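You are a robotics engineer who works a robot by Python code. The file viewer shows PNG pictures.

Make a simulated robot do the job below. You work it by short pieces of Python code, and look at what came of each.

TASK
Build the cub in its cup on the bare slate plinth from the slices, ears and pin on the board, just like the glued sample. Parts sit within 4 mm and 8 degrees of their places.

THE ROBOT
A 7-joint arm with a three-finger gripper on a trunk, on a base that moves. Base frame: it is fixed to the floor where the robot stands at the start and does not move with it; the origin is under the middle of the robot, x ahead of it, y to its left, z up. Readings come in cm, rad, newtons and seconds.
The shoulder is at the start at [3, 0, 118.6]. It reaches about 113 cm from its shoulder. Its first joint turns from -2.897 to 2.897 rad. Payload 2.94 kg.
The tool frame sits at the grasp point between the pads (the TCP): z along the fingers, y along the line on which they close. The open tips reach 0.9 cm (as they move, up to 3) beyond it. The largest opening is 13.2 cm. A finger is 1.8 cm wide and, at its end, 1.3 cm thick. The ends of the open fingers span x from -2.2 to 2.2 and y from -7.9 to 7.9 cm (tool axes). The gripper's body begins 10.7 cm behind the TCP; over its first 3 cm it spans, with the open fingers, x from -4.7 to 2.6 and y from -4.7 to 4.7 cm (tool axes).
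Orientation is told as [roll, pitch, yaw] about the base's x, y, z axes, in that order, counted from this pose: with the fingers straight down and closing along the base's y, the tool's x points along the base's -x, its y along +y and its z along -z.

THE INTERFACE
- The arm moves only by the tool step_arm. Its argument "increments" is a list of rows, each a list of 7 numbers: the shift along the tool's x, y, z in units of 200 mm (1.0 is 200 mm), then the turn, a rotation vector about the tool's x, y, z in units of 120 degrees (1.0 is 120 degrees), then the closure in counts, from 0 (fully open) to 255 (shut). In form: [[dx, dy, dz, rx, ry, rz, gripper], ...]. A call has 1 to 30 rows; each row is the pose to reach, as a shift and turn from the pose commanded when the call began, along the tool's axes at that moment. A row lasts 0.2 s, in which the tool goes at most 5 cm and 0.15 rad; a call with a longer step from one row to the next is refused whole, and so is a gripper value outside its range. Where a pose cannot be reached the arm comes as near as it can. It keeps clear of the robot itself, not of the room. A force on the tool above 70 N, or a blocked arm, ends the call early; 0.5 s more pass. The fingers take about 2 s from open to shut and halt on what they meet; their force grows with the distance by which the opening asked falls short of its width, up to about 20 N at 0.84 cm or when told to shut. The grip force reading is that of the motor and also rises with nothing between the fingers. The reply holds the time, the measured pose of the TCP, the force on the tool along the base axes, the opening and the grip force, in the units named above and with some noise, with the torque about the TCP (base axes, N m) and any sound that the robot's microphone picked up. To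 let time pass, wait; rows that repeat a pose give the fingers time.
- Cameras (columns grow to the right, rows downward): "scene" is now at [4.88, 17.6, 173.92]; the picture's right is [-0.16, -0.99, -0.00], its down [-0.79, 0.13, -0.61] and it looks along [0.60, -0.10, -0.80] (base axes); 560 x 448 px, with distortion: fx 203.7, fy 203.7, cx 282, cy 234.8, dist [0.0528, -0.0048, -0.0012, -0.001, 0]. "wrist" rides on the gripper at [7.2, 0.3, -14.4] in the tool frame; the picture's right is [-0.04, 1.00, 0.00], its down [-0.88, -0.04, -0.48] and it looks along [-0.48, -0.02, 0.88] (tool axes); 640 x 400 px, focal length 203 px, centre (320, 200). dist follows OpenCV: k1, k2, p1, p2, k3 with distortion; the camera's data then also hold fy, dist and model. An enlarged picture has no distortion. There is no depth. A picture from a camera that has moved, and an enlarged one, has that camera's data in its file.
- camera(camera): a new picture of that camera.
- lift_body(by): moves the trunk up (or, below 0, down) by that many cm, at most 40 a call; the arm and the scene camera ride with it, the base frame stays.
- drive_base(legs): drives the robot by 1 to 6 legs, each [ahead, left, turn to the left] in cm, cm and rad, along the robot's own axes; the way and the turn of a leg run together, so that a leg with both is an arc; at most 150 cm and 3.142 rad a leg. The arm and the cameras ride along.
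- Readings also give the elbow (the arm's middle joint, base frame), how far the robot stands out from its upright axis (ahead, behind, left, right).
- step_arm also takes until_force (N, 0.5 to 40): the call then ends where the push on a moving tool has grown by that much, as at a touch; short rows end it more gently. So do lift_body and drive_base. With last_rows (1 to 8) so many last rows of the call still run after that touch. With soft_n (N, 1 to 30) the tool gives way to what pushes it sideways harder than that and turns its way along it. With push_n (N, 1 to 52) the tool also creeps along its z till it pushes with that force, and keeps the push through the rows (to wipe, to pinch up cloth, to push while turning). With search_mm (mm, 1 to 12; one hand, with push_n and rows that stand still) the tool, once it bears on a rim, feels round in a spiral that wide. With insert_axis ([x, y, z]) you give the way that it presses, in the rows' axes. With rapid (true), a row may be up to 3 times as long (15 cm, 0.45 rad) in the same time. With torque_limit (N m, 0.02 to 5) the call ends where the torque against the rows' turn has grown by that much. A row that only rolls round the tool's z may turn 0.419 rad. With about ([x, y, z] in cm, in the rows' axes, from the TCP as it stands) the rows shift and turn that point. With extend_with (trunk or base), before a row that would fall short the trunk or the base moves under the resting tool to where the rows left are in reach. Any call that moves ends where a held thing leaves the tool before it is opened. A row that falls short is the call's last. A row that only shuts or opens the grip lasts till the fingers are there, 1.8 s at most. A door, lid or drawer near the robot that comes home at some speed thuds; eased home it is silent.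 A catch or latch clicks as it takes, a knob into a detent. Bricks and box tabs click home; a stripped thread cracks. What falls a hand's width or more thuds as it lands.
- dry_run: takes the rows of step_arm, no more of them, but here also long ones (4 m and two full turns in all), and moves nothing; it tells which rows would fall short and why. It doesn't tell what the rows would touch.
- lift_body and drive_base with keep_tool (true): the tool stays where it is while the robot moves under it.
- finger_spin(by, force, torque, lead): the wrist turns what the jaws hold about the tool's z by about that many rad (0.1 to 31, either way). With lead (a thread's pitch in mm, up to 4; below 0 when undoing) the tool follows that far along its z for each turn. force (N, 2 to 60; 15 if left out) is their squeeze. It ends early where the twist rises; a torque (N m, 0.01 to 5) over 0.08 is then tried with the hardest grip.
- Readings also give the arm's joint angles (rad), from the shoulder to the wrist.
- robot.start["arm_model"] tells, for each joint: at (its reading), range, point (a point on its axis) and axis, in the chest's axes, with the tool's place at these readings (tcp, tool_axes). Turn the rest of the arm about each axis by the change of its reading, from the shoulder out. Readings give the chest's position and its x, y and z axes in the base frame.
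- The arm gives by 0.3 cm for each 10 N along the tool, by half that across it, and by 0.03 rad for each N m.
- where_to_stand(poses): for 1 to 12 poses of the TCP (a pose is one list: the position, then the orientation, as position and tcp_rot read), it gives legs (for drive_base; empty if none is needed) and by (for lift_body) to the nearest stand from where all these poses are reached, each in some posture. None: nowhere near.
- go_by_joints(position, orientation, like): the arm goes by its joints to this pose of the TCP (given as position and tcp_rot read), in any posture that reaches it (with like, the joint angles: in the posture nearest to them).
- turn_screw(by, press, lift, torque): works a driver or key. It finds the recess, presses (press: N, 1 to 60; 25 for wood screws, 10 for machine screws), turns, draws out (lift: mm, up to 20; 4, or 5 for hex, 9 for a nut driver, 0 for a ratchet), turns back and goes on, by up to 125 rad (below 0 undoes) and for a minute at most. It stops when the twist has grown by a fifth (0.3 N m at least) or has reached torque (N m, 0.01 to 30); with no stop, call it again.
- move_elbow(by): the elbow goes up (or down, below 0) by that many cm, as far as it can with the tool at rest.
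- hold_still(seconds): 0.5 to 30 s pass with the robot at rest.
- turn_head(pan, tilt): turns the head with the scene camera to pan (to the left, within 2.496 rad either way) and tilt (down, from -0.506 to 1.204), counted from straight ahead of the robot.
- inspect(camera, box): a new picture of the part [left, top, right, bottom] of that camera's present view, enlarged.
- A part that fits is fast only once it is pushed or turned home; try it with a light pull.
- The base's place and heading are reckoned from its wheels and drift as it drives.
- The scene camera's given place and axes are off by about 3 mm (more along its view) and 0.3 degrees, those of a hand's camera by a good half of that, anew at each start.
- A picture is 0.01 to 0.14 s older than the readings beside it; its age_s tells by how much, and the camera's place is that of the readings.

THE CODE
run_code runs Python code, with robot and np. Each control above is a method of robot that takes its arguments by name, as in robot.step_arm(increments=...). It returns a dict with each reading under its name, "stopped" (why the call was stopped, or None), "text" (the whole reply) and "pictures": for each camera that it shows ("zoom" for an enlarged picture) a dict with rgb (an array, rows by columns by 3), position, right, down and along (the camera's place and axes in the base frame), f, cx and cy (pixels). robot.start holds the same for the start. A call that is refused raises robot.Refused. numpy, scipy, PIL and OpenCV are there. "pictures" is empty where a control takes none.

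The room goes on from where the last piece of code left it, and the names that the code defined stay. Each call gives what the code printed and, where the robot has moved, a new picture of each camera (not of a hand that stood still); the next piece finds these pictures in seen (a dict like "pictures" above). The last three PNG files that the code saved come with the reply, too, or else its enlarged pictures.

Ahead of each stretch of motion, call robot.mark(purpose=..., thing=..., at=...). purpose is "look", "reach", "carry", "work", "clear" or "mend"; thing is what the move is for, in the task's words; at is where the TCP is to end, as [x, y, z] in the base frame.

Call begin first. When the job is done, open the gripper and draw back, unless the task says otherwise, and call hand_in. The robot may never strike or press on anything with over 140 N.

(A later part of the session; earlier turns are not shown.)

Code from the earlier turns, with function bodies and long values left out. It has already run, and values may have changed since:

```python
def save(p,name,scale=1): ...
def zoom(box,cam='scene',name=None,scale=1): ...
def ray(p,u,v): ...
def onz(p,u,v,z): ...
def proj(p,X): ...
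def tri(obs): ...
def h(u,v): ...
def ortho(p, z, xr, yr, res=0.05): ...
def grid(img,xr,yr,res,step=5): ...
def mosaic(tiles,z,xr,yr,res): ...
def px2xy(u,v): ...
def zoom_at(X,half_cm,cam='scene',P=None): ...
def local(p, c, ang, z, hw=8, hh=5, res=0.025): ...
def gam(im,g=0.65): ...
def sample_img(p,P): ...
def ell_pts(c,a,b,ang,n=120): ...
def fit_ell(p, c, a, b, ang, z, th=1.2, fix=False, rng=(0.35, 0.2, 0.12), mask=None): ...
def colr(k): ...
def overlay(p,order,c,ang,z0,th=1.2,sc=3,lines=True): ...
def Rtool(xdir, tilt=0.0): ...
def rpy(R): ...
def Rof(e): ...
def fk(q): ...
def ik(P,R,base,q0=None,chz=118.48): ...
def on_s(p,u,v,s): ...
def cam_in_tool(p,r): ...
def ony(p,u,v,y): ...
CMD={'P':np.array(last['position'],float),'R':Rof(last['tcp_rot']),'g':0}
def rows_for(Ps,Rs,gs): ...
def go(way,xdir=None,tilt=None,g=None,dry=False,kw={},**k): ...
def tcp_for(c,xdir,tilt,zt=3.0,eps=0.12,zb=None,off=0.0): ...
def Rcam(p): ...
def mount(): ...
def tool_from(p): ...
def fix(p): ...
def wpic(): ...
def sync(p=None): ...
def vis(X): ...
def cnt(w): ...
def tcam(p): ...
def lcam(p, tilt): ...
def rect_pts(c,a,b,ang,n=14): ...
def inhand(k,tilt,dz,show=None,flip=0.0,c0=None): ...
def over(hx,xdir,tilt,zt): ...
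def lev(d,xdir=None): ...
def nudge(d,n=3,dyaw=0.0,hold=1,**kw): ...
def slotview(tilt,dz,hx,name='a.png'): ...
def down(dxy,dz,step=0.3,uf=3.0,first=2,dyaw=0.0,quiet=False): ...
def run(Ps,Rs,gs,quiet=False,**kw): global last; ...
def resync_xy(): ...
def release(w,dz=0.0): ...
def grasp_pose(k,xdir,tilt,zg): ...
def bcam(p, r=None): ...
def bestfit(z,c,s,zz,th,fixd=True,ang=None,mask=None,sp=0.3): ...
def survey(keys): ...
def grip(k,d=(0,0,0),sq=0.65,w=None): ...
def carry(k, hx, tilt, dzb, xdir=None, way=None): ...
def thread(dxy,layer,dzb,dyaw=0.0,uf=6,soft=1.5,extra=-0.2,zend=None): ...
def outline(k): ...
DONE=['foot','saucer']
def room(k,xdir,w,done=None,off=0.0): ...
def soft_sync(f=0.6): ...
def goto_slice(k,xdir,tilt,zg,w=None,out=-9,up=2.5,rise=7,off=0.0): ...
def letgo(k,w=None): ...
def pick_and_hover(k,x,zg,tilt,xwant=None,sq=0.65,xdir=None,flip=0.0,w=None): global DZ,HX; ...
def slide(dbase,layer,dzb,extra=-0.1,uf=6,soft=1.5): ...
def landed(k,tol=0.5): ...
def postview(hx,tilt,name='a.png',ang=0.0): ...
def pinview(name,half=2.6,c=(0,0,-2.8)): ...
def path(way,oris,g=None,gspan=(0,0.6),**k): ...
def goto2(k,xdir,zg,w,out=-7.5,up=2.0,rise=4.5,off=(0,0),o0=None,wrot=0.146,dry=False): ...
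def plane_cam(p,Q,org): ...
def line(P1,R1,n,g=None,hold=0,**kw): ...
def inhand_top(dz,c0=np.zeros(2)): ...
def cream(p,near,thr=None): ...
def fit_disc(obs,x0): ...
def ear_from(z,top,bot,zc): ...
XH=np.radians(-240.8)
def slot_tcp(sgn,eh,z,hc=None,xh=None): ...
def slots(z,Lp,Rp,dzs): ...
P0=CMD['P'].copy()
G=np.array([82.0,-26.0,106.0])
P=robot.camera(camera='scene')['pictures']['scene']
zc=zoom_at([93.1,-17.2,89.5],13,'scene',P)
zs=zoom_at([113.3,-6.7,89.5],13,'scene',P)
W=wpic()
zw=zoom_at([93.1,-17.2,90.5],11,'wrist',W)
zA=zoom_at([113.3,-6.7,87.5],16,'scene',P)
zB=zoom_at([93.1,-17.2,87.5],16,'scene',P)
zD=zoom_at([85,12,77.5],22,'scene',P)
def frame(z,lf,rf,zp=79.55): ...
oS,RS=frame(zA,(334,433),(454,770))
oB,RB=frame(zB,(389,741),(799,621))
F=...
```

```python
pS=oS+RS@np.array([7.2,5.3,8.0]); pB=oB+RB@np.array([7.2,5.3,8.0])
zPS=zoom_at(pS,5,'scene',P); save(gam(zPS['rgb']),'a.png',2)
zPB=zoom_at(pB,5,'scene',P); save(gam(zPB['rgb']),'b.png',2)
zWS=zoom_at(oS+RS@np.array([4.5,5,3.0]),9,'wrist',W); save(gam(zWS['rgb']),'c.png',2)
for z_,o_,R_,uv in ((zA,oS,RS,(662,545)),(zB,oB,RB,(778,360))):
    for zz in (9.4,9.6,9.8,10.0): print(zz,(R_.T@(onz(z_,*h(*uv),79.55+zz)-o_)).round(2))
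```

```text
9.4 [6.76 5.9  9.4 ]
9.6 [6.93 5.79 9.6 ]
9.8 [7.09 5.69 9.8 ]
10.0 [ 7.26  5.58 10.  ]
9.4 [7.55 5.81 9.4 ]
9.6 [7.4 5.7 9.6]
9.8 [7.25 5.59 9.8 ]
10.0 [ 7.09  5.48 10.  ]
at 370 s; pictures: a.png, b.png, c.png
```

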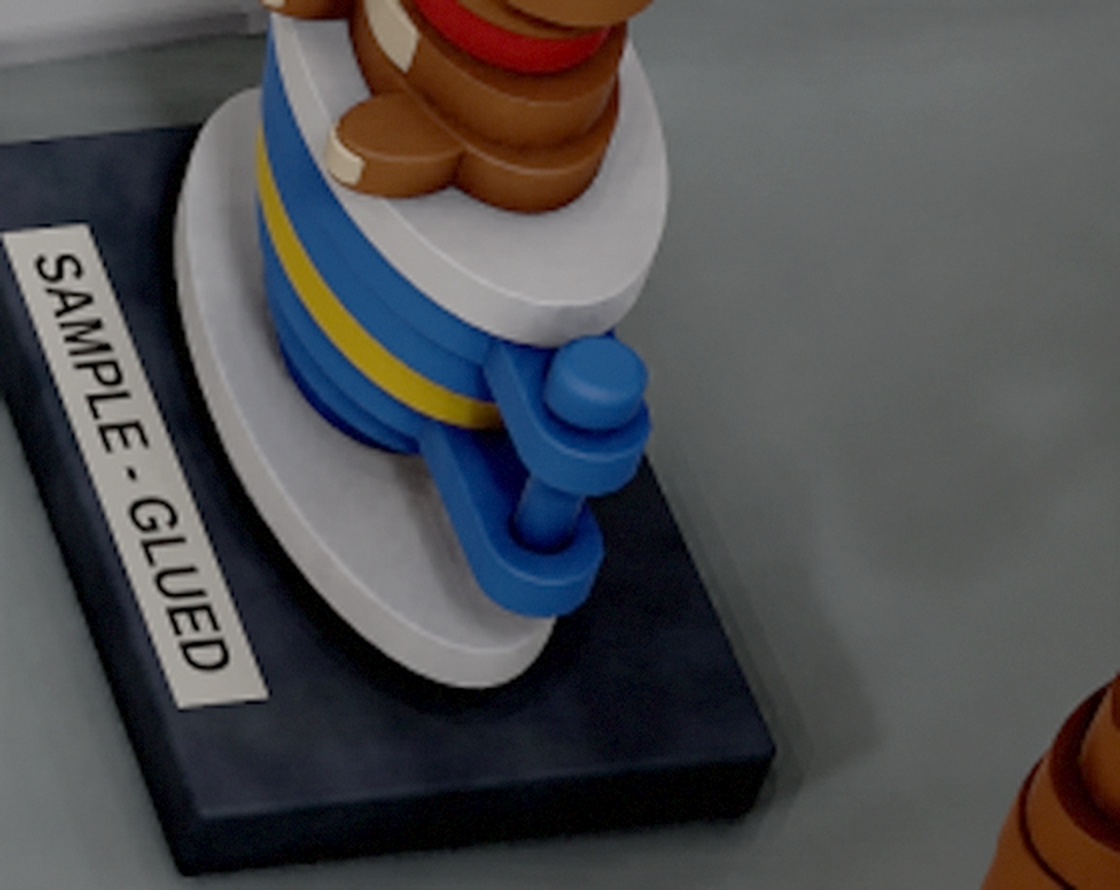

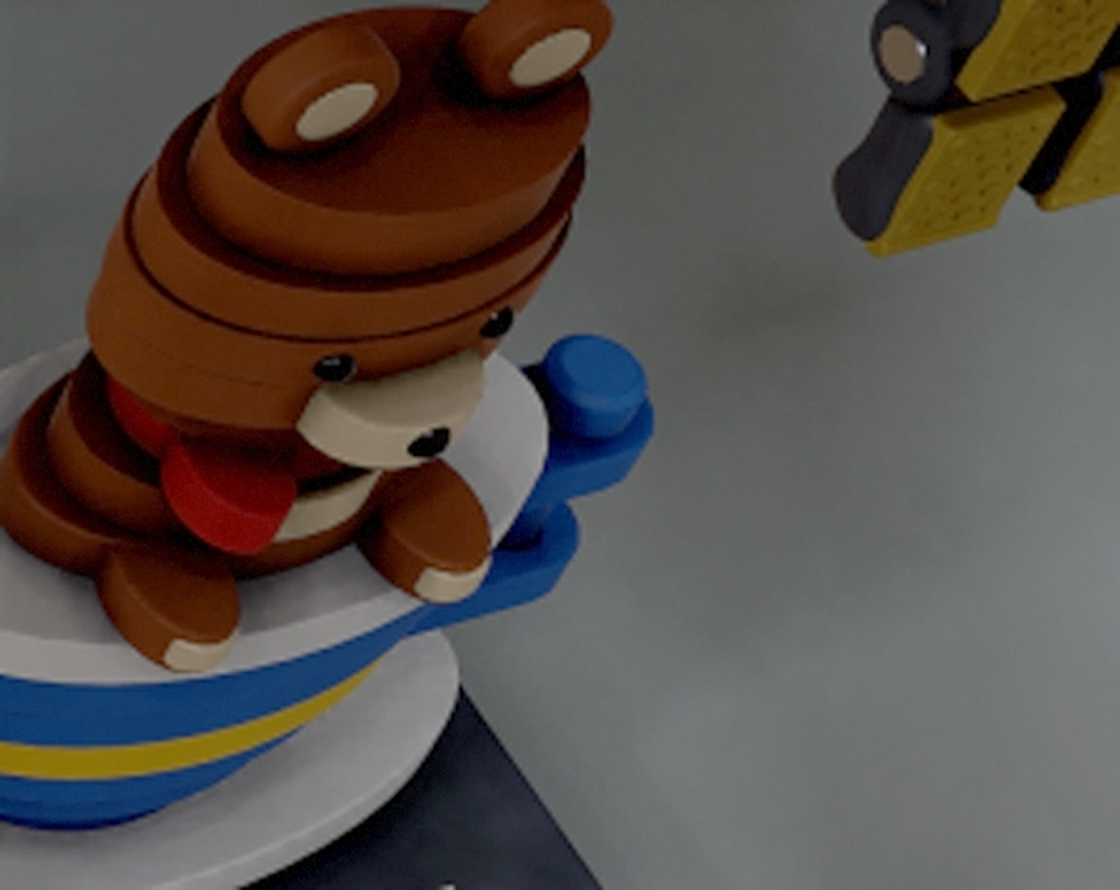

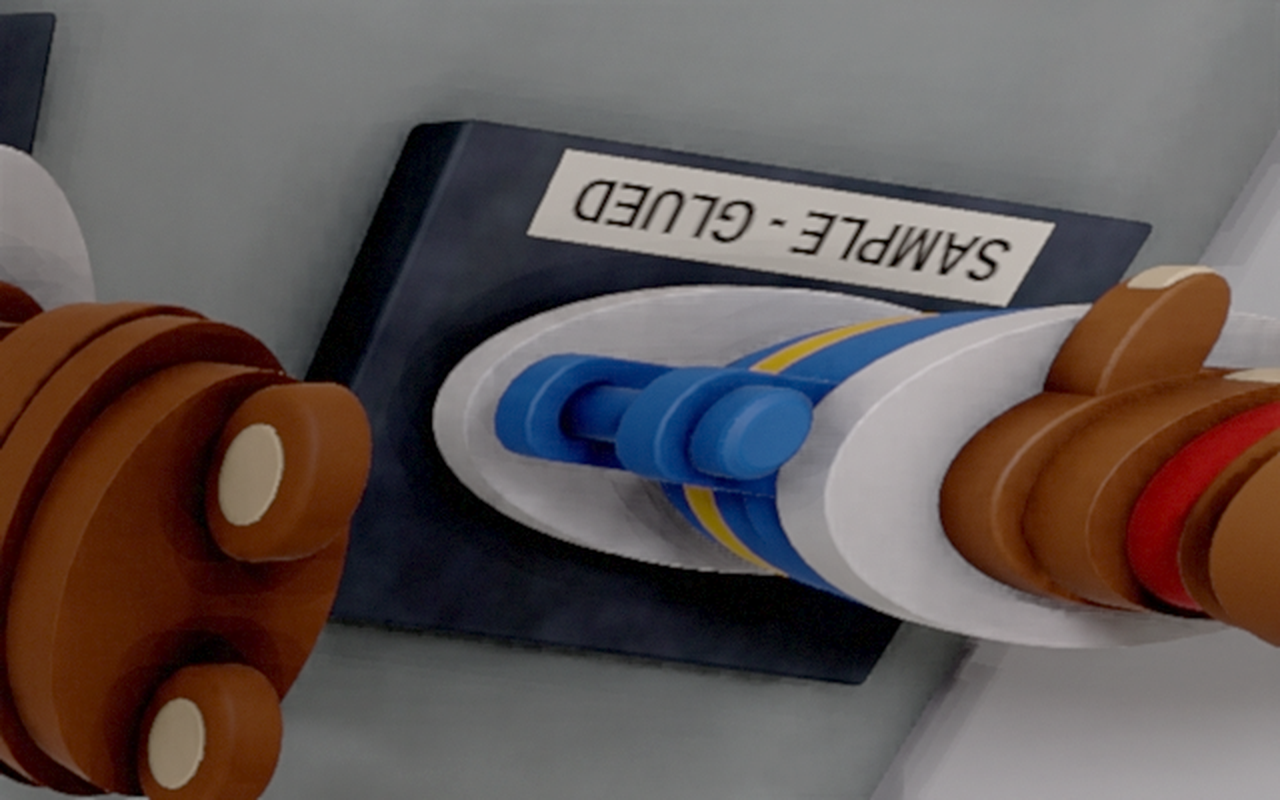

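Request:
hand_in()

```text
Handed in.
```

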